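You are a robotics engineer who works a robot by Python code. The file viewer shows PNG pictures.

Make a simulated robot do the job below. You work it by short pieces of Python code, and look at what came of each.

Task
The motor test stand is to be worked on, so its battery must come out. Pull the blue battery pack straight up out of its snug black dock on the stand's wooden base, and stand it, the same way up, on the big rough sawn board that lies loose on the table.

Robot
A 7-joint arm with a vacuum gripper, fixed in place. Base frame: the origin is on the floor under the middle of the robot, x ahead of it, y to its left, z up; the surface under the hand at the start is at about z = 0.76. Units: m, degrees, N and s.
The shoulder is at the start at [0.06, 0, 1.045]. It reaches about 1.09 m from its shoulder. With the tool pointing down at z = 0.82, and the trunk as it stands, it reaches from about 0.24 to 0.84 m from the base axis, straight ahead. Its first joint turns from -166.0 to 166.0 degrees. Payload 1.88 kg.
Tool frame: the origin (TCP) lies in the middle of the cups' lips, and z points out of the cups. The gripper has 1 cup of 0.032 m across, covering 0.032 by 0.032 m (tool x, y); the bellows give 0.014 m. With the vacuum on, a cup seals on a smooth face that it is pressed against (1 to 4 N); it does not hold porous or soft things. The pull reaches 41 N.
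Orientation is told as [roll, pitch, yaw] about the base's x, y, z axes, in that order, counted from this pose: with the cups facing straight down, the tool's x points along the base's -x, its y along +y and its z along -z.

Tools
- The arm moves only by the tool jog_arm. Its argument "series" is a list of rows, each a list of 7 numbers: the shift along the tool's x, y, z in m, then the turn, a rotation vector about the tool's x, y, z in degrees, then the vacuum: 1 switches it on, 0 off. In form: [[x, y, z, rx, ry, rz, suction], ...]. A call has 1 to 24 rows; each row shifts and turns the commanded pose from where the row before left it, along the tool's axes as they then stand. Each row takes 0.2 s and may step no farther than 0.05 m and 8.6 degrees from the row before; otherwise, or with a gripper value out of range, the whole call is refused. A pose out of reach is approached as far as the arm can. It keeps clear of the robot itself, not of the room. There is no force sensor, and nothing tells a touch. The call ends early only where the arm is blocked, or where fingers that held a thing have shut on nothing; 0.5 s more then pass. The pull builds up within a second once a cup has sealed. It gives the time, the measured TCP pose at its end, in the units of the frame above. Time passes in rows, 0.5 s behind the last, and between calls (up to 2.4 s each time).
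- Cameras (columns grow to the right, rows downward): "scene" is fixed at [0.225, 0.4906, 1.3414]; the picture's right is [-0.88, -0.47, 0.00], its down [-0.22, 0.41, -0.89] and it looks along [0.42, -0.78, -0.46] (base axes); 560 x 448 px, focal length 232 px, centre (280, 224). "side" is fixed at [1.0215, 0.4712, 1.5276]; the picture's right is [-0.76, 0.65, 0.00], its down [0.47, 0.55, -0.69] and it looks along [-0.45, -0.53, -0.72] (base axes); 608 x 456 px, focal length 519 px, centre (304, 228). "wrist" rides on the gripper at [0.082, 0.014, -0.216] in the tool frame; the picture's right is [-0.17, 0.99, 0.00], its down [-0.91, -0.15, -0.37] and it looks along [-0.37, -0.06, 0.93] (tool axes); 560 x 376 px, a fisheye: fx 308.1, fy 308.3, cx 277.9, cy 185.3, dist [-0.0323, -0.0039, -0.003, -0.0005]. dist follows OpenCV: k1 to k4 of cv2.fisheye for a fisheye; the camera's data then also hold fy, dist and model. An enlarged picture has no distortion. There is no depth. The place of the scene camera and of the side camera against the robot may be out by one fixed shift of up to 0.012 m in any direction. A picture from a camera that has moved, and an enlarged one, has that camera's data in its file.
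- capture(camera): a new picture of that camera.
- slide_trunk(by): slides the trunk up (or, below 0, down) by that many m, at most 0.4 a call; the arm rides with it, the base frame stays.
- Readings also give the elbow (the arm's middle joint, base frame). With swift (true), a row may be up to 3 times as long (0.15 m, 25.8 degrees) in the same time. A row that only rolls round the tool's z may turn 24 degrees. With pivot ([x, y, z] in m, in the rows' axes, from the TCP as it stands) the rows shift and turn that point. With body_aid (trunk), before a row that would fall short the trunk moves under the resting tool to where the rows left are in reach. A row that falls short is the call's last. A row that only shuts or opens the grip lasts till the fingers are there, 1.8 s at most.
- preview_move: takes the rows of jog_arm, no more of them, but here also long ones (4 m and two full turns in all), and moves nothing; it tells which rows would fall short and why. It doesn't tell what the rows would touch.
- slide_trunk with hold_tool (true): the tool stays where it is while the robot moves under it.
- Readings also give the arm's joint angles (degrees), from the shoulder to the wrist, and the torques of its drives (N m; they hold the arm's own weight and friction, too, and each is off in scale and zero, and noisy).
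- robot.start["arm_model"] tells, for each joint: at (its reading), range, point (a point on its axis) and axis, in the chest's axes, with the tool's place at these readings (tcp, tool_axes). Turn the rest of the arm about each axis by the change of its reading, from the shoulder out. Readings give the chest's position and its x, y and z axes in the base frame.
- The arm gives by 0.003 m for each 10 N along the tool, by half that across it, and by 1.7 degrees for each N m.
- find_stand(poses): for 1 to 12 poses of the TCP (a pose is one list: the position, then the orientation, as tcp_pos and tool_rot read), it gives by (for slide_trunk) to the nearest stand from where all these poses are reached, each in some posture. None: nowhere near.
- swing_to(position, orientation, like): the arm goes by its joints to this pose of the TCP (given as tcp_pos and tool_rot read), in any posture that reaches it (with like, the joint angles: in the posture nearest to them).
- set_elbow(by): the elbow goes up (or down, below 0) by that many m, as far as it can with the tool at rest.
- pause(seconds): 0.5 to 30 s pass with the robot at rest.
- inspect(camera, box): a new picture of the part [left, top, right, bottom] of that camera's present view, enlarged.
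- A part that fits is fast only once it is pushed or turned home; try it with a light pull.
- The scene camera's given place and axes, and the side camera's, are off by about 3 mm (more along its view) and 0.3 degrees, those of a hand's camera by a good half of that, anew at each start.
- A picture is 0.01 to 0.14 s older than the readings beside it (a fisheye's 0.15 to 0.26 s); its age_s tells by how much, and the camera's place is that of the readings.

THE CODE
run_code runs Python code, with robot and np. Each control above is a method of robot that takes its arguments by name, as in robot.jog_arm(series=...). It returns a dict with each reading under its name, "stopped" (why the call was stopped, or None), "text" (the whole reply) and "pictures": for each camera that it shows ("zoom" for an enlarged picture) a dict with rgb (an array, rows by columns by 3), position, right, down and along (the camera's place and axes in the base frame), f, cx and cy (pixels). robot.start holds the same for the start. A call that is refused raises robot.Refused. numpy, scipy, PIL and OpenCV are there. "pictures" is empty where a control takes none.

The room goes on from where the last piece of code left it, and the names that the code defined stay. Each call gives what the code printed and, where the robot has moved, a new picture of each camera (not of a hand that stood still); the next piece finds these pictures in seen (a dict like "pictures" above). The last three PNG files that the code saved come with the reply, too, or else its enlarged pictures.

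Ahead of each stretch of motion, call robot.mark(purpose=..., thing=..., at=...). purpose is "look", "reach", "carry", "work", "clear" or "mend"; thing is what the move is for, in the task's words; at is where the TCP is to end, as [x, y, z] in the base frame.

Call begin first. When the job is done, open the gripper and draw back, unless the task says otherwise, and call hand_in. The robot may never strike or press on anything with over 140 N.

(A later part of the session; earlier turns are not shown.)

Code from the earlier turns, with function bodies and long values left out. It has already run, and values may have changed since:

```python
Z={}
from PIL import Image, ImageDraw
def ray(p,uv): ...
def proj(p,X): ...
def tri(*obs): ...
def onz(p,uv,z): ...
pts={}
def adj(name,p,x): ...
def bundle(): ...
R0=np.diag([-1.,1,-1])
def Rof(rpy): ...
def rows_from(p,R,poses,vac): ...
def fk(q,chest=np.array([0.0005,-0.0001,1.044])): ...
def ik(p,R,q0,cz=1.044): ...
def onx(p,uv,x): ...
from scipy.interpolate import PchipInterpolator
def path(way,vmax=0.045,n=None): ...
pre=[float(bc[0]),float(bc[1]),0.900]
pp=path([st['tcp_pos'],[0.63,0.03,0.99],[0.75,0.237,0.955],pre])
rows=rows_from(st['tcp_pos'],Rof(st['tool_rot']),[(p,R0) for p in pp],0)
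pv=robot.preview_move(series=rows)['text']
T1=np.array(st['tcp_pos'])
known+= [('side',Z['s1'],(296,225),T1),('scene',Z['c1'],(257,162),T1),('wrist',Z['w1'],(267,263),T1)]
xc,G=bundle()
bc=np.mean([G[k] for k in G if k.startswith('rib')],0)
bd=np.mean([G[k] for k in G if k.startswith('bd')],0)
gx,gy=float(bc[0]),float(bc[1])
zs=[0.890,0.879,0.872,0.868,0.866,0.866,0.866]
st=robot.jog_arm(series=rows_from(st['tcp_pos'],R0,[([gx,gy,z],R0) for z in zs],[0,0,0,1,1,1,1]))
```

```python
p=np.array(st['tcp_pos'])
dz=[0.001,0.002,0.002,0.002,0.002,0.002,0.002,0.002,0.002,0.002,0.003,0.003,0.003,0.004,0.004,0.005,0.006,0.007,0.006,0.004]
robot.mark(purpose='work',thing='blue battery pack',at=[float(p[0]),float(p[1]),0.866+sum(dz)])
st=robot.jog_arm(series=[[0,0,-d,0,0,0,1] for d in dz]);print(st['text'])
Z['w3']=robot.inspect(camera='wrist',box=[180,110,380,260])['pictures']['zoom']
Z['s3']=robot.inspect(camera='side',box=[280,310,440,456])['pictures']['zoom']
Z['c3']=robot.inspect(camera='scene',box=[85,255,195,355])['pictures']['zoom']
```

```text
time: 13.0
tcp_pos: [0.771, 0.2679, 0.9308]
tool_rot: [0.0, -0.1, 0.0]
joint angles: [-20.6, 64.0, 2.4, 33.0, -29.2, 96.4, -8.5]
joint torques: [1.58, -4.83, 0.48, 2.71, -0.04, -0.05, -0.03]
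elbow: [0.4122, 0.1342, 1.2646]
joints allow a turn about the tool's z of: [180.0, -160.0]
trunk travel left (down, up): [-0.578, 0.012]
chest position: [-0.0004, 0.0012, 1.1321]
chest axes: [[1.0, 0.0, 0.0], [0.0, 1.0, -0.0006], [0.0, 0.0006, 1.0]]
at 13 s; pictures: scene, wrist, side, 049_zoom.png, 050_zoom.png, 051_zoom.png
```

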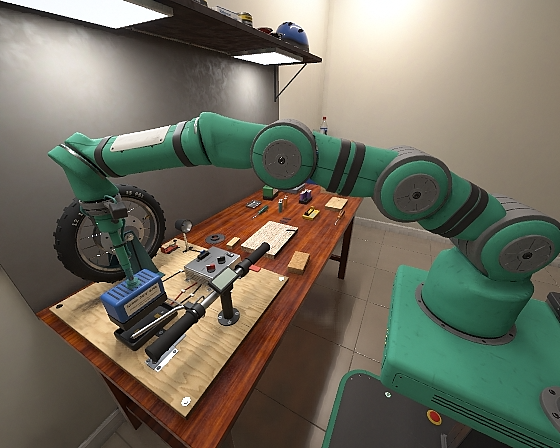

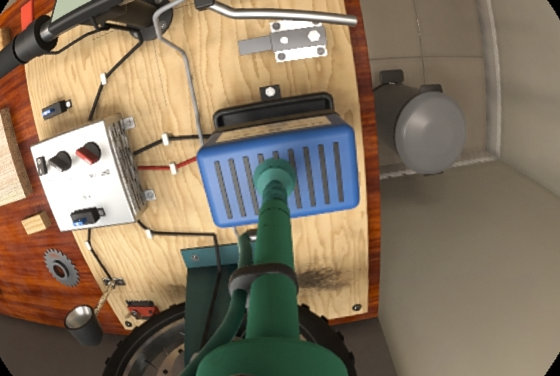

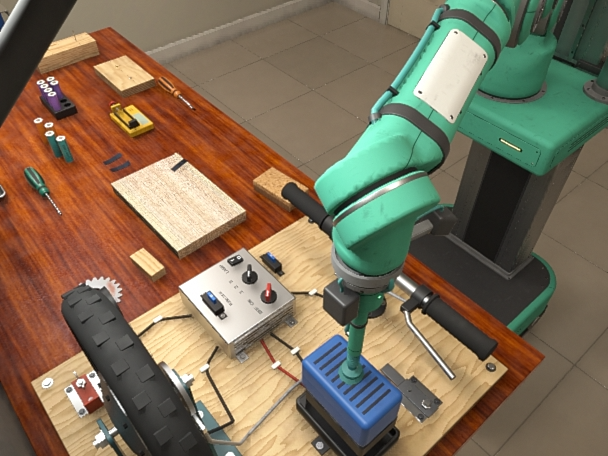

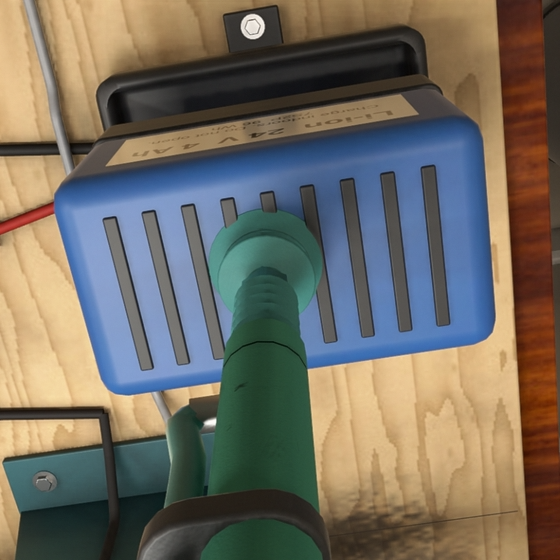

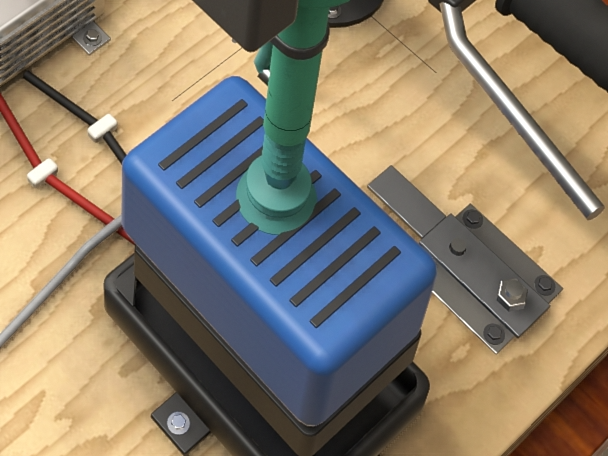

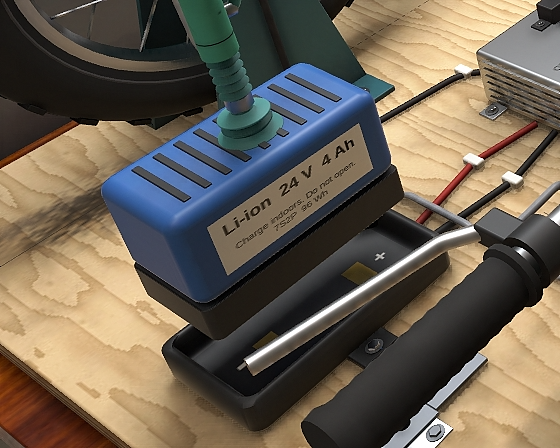

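```python
S=adj('side',Z['s3'],xc);C=adj('scene',Z['c3'],xc);W=adj('wrist',Z['w3'],xc)
RB=[]
for s,c_,w in [((245,101),(335,101),(109,218)),((162,166),(285,75),(146,369)),((397,248),(188,199),(428,166)),((314,325),(134,168),(444,325))]:
    X,e=tri((S,s),(C,c_),(W,w));RB.append(X);print(X,e)
print(np.mean(RB,0))
print('bottom +y,-x',tri((S,(413,361)),(C,(211,340))))
print('foot top +y,-x',tri((S,(421,335)),(C,(203,311))))
print('foot top +y,+x',tri((S,(312,435)),(C,(133,268))))
def box(c,hx,hy,z0,z1):
    return np.array([[c[0]+sx*hx,c[1]+sy*hy,z] for z in (z0,z1) for sx,sy in((-1,-1),(1,-1),(1,1),(-1,1))])
def draw(p,B,fn):
    im=Image.fromarray(p['rgb']).resize((p['rgb'].shape[1]*2,p['rgb'].shape[0]*2));d=ImageDraw.Draw(im);u=proj(p,B)*2
    for i in range(4):
        for a_,b_ in((i,(i+1)%4),(4+i,4+(i+1)%4),(i,i+4)): d.line([*u[a_],*u[b_]],fill=(255,0,0))
    im.save(fn)
c0=np.mean(RB,0)
draw(C,box(c0,0.034,0.0595,c0[2]-0.09,c0[2]),'fit.png')
```

```text
[0.7515 0.2284 0.9311] [0.0005, 0.0012, 0.0008]
[0.7986 0.2282 0.9318] [0.0003, 0.0007, 0.0009]
[0.7513 0.3155 0.9307] [0.0002, 0.0004, 0.0005]
[0.7989 0.316  0.9312] [0.0004, 0.0004, 0.0006]
[0.7751 0.272  0.9312]
bottom +y,-x (array([0.7449, 0.3332, 0.8457]), [0.0005, 0.0005])
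foot top +y,-x (array([0.7432, 0.332 , 0.8678]), [0.0001, 0.0001])
foot top +y,+x (array([0.8072, 0.3321, 0.867 ]), [0.0009, 0.0009])
at 13 s; pictures: fit.png
```

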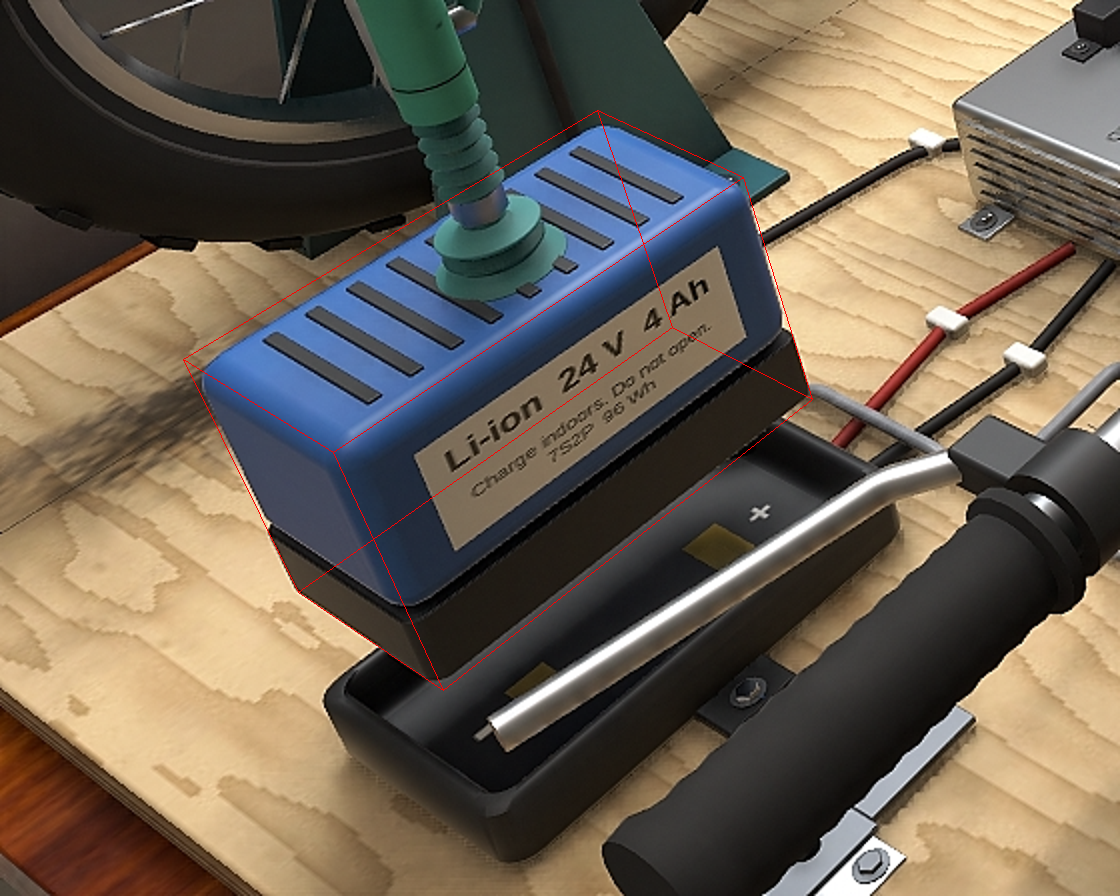

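```python
tx,ty=0.702,-0.310
pp=path([st['tcp_pos'],[0.768,0.25,0.975],[0.76,0.15,1.0],[0.742,-0.05,1.0],[0.718,-0.22,0.975],[0.704,-0.30,0.925],[tx,ty,0.888]],n=24)
rows=rows_from(st['tcp_pos'],R0,[(p,R0) for p in pp],1)
pv=robot.preview_move(series=rows)['text'];print(len(rows),pv,np.linalg.norm(np.array(rows)[:,:3],axis=1).max())
if 'every row' in pv:
    robot.mark(purpose='carry',thing='blue battery pack',at=[tx,ty,0.870])
    st=robot.jog_arm(series=rows);print(st['text'])
    Z['w4']=robot.inspect(camera='wrist',box=[180,110,380,260])['pictures']['zoom']
    Z['s4']=robot.inspect(camera='side',box=[100,125,260,260])['pictures']['zoom']
    Z['c4']=robot.inspect(camera='scene',box=[232,196,308,262])['pictures']['zoom']
```

```text
24 every row is in reach 0.03162123925850748
time: 18.3
tcp_pos: [0.7024, -0.3094, 0.887]
tool_rot: [0.0, -0.1, 0.1]
joint angles: [25.8, 50.4, 12.4, 51.5, -21.8, 77.5, -47.7]
joint torques: [1.61, -4.45, -0.07, 1.87, -0.03, 0.11, -0.08]
elbow: [0.3692, -0.1512, 1.3141]
joints allow a turn about the tool's z of: [220.0, -120.0]
trunk travel left (down, up): [-0.578, 0.012]
chest position: [-0.0006, 0.0008, 1.1321]
chest axes: [[1.0, -0.0001, 0.0002], [0.0001, 1.0, -0.0002], [-0.0002, 0.0002, 1.0]]
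at 18 s; pictures: scene, wrist, side, 055_zoom.png, 056_zoom.png, 057_zoom.png
```

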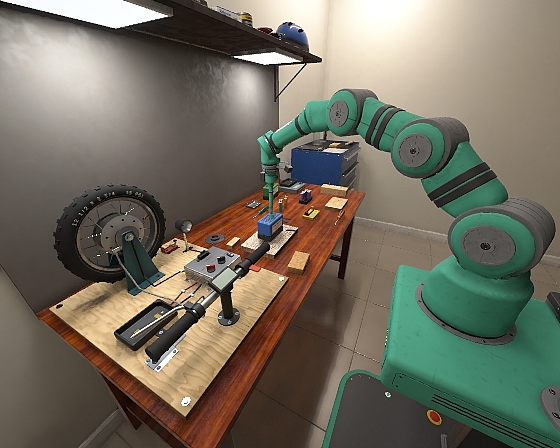

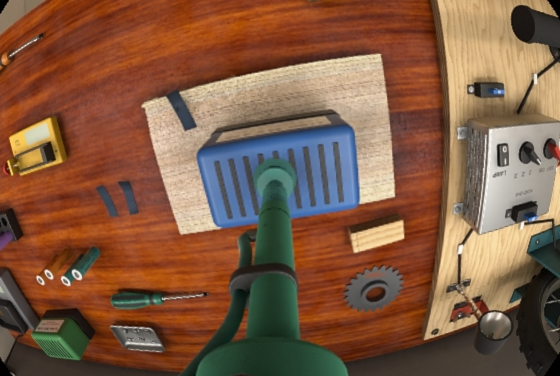

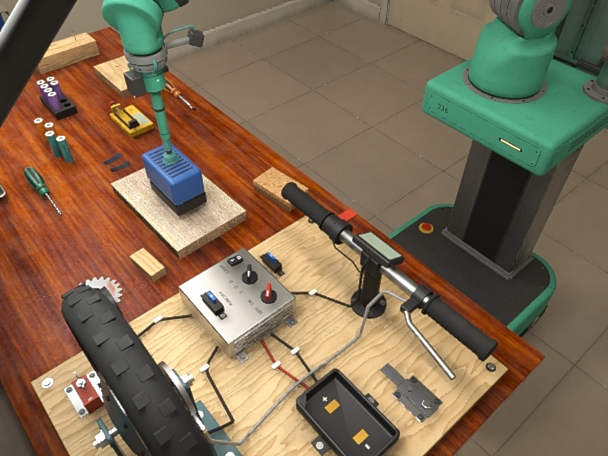

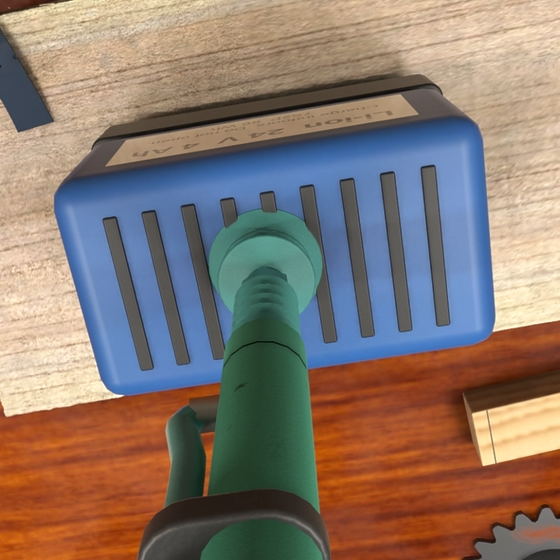

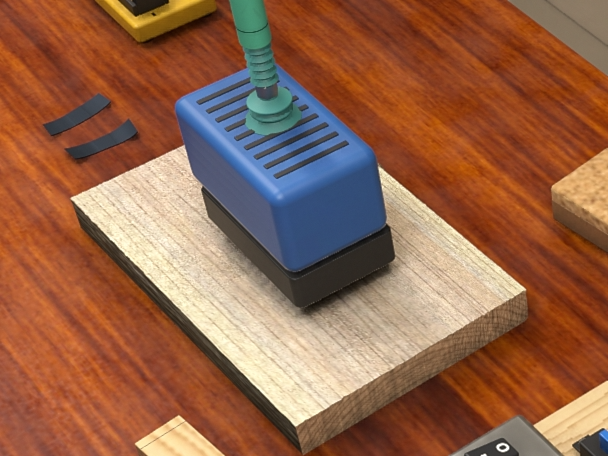

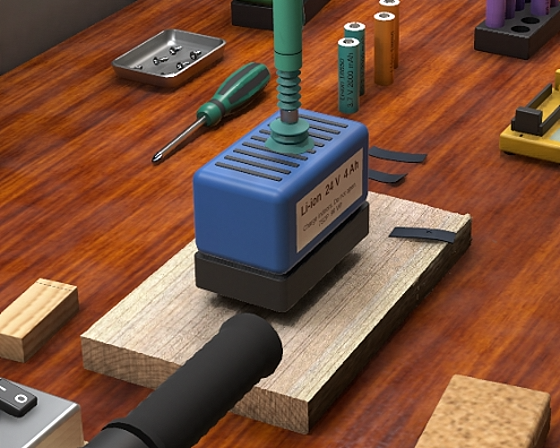

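```python
S=adj('side',Z['s4'],xc);C=adj('scene',Z['c4'],xc)
b1=tri((S,(299,307)),(C,(195,286)));b2=tri((S,(394,258)),(C,(285,312)));e1=tri((S,(298,427)),(C,(81,337)));e2=tri((S,(526,291)),(C,(308,402)))
print(b1,b2,e1,e2)
gap=(b1[0][2]+b2[0][2]-e1[0][2]-e2[0][2])/2;print('gap',gap)
if 0.01<gap<0.02:
    tot=gap+0.003
    w=np.array([4,5,4,2.5,1.5,1]);w=w/w.sum()*tot
    robot.mark(purpose='carry',thing='blue battery pack',at=[tx,ty,float(st['tcp_pos'][2]-tot)])
    st=robot.jog_arm(series=[[0,0,float(d),0,0,0,1] for d in w]);print(st['text'])
    Z['w5']=robot.inspect(camera='wrist',box=[180,110,380,260])['pictures']['zoom']
    Z['s5']=robot.inspect(camera='side',box=[100,125,260,260])['pictures']['zoom']
    Z['c5']=robot.inspect(camera='scene',box=[232,196,308,262])['pictures']['zoom']
```

```text
(array([ 0.7379, -0.2466,  0.8005]), [0.0004, 0.0004]) (array([ 0.6707, -0.2483,  0.7987]), [0.0001, 0.0001]) (array([ 0.7824, -0.1793,  0.7851]), [0.0003, 0.0003]) (array([ 0.6189, -0.1852,  0.7849]), [0.0003, 0.0003])
gap 0.01456907204257013
time: 19.7
tcp_pos: [0.7015, -0.3102, 0.8729]
tool_rot: [0.0, 0.0, 0.0]
joint angles: [25.7, 51.4, 12.8, 51.2, -21.5, 76.3, -47.1]
joint torques: [2.46, -1.49, 2.93, 3.25, -0.13, -0.67, -0.07]
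elbow: [0.3752, -0.1541, 1.3086]
joints allow a turn about the tool's z of: [220.0, -120.0]
trunk travel left (down, up): [-0.578, 0.012]
chest position: [-0.0009, 0.0011, 1.1322]
chest axes: [[1.0, 0.0001, 0.0004], [-0.0001, 1.0, -0.0004], [-0.0004, 0.0004, 1.0]]
at 20 s; pictures: scene, wrist, side, 060_zoom.png, 061_zoom.png, 062_zoom.png
```

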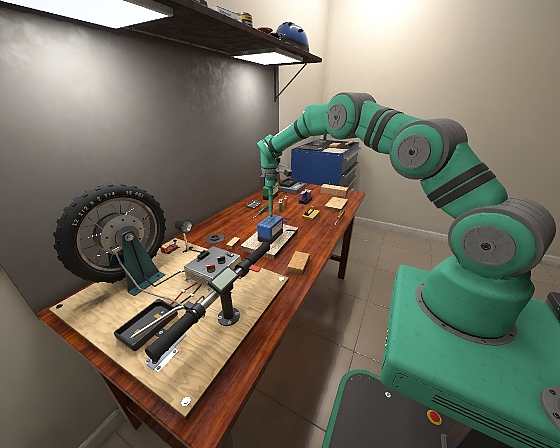

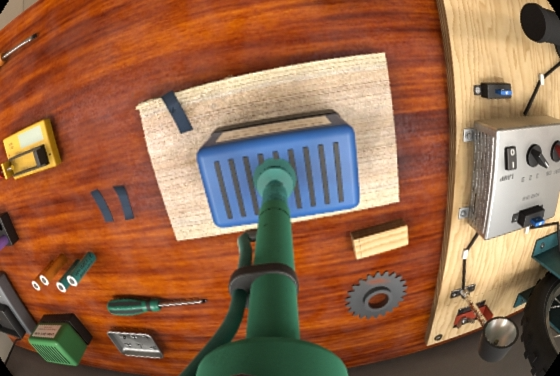

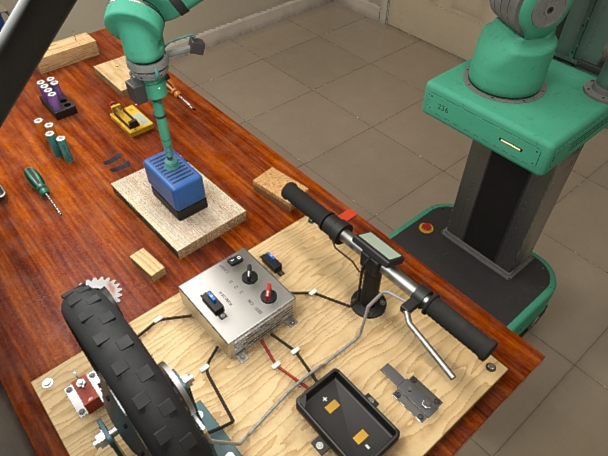

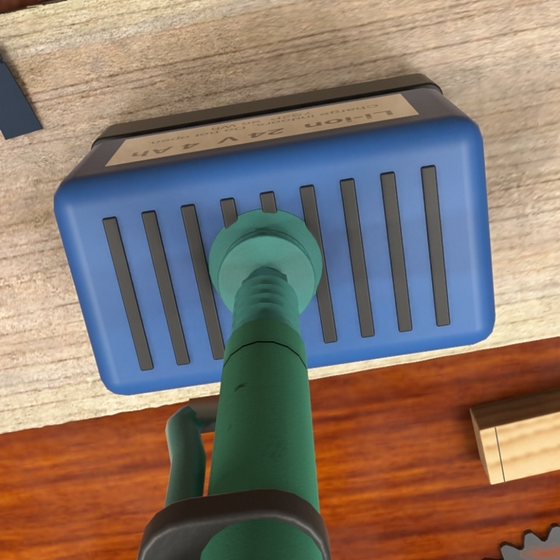

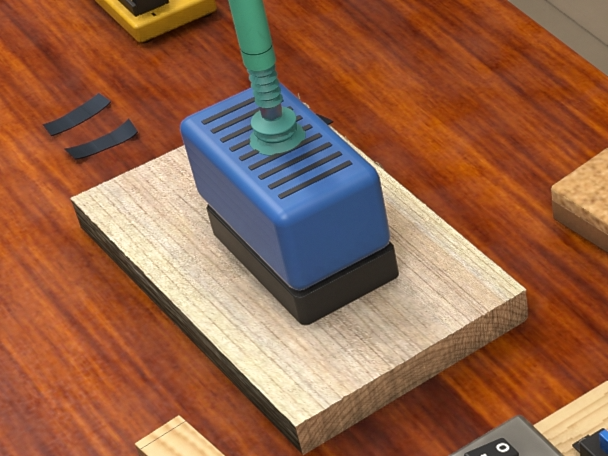

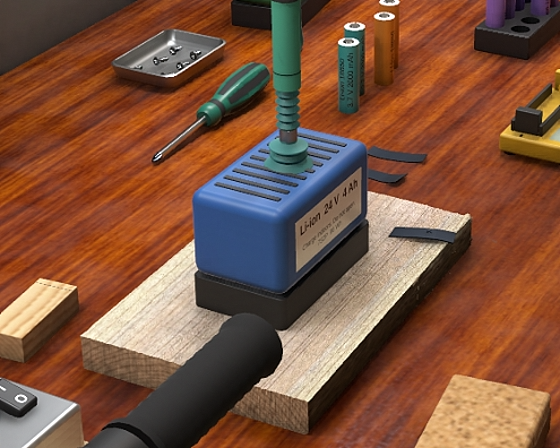

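```python
p=np.array(st['tcp_pos']);end=p+[-0.03,0.012,0.125]
robot.mark(purpose='clear',thing='blue battery pack',at=[float(v) for v in end])
offs=[[0,0,0],[0,0,0.001],[0,0,0.002],[0,0,0.003],[0,0,0.008],[0,0,0.022],[-0.003,0.001,0.048],[-0.012,0.005,0.082],[-0.023,0.009,0.11],[-0.03,0.012,0.125]]
st=robot.jog_arm(series=rows_from(p,R0,[(p+o,R0) for o in offs],0));print(st['text'])
Z['s6']=robot.inspect(camera='side',box=[100,125,260,260])['pictures']['zoom']
Z['c6']=robot.inspect(camera='scene',box=[232,196,308,262])['pictures']['zoom']
Z['s7']=robot.inspect(camera='side',box=[160,230,460,456])['pictures']['zoom']
```

```text
time: 23.5
tcp_pos: [0.6695, -0.2972, 0.995]
tool_rot: [0.0, 0.0, 0.0]
joint angles: [25.9, 39.1, 10.9, 58.2, -24.7, 85.2, -50.5]
joint torques: [1.52, -19.24, -19.45, -6.94, -0.03, -0.01, -0.03]
elbow: [0.3325, -0.1299, 1.3861]
joints allow a turn about the tool's z of: [220.0, -120.0]
trunk travel left (down, up): [-0.578, 0.012]
chest position: [0.0027, -0.0003, 1.1314]
chest axes: [[1.0, 0.0, -0.0008], [0.0, 1.0, 0.0002], [0.0008, -0.0002, 1.0]]
at 23 s; pictures: scene, wrist, side, 065_zoom.png, 066_zoom.png, 067_zoom.png
```

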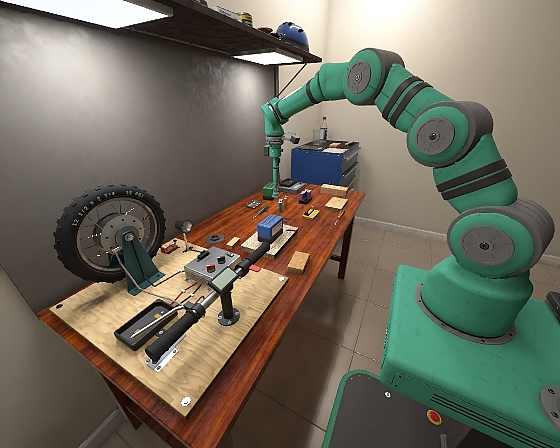

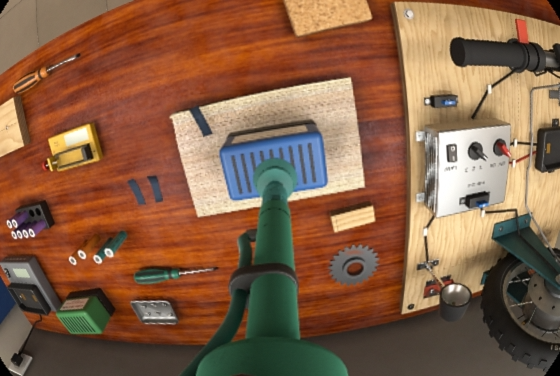

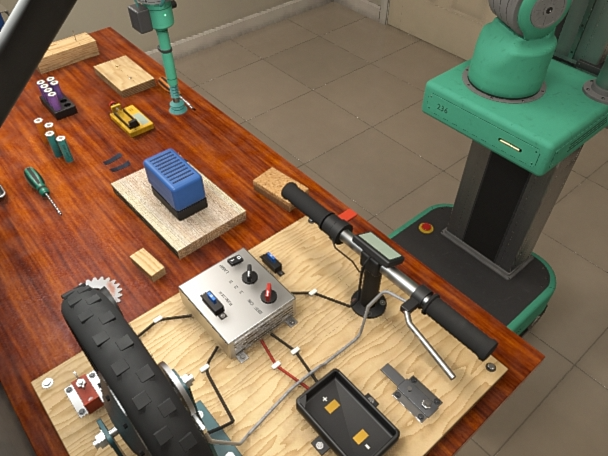

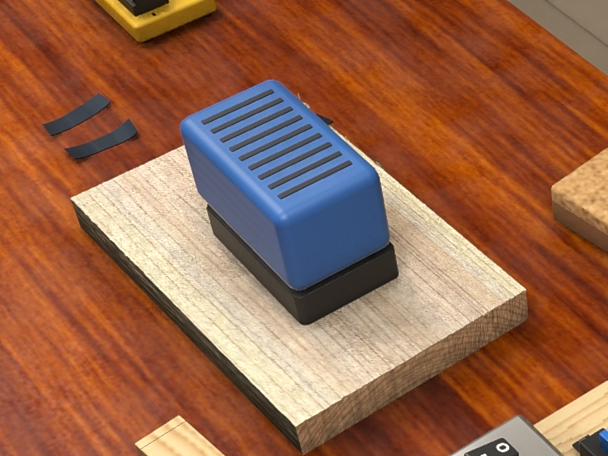

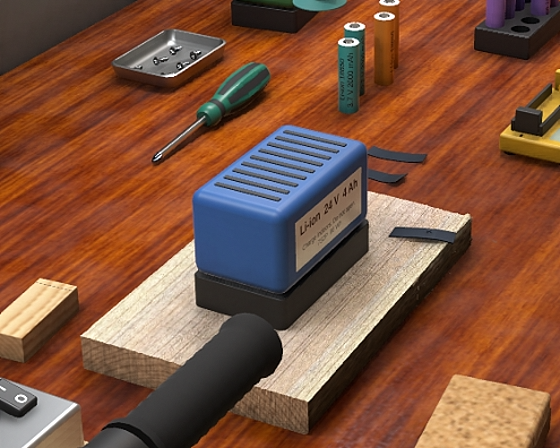

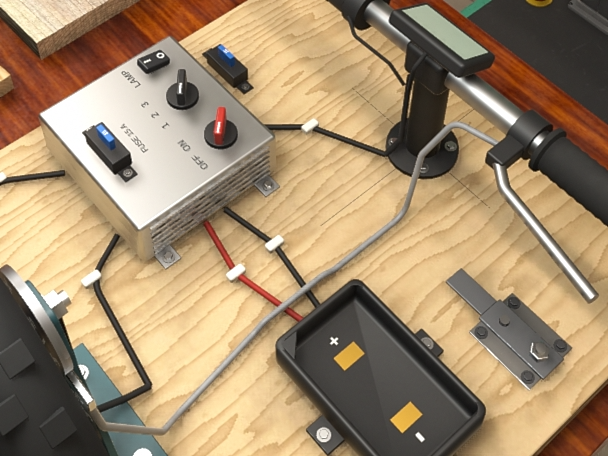

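Request:
hand_in()

```text
Handed in.
```

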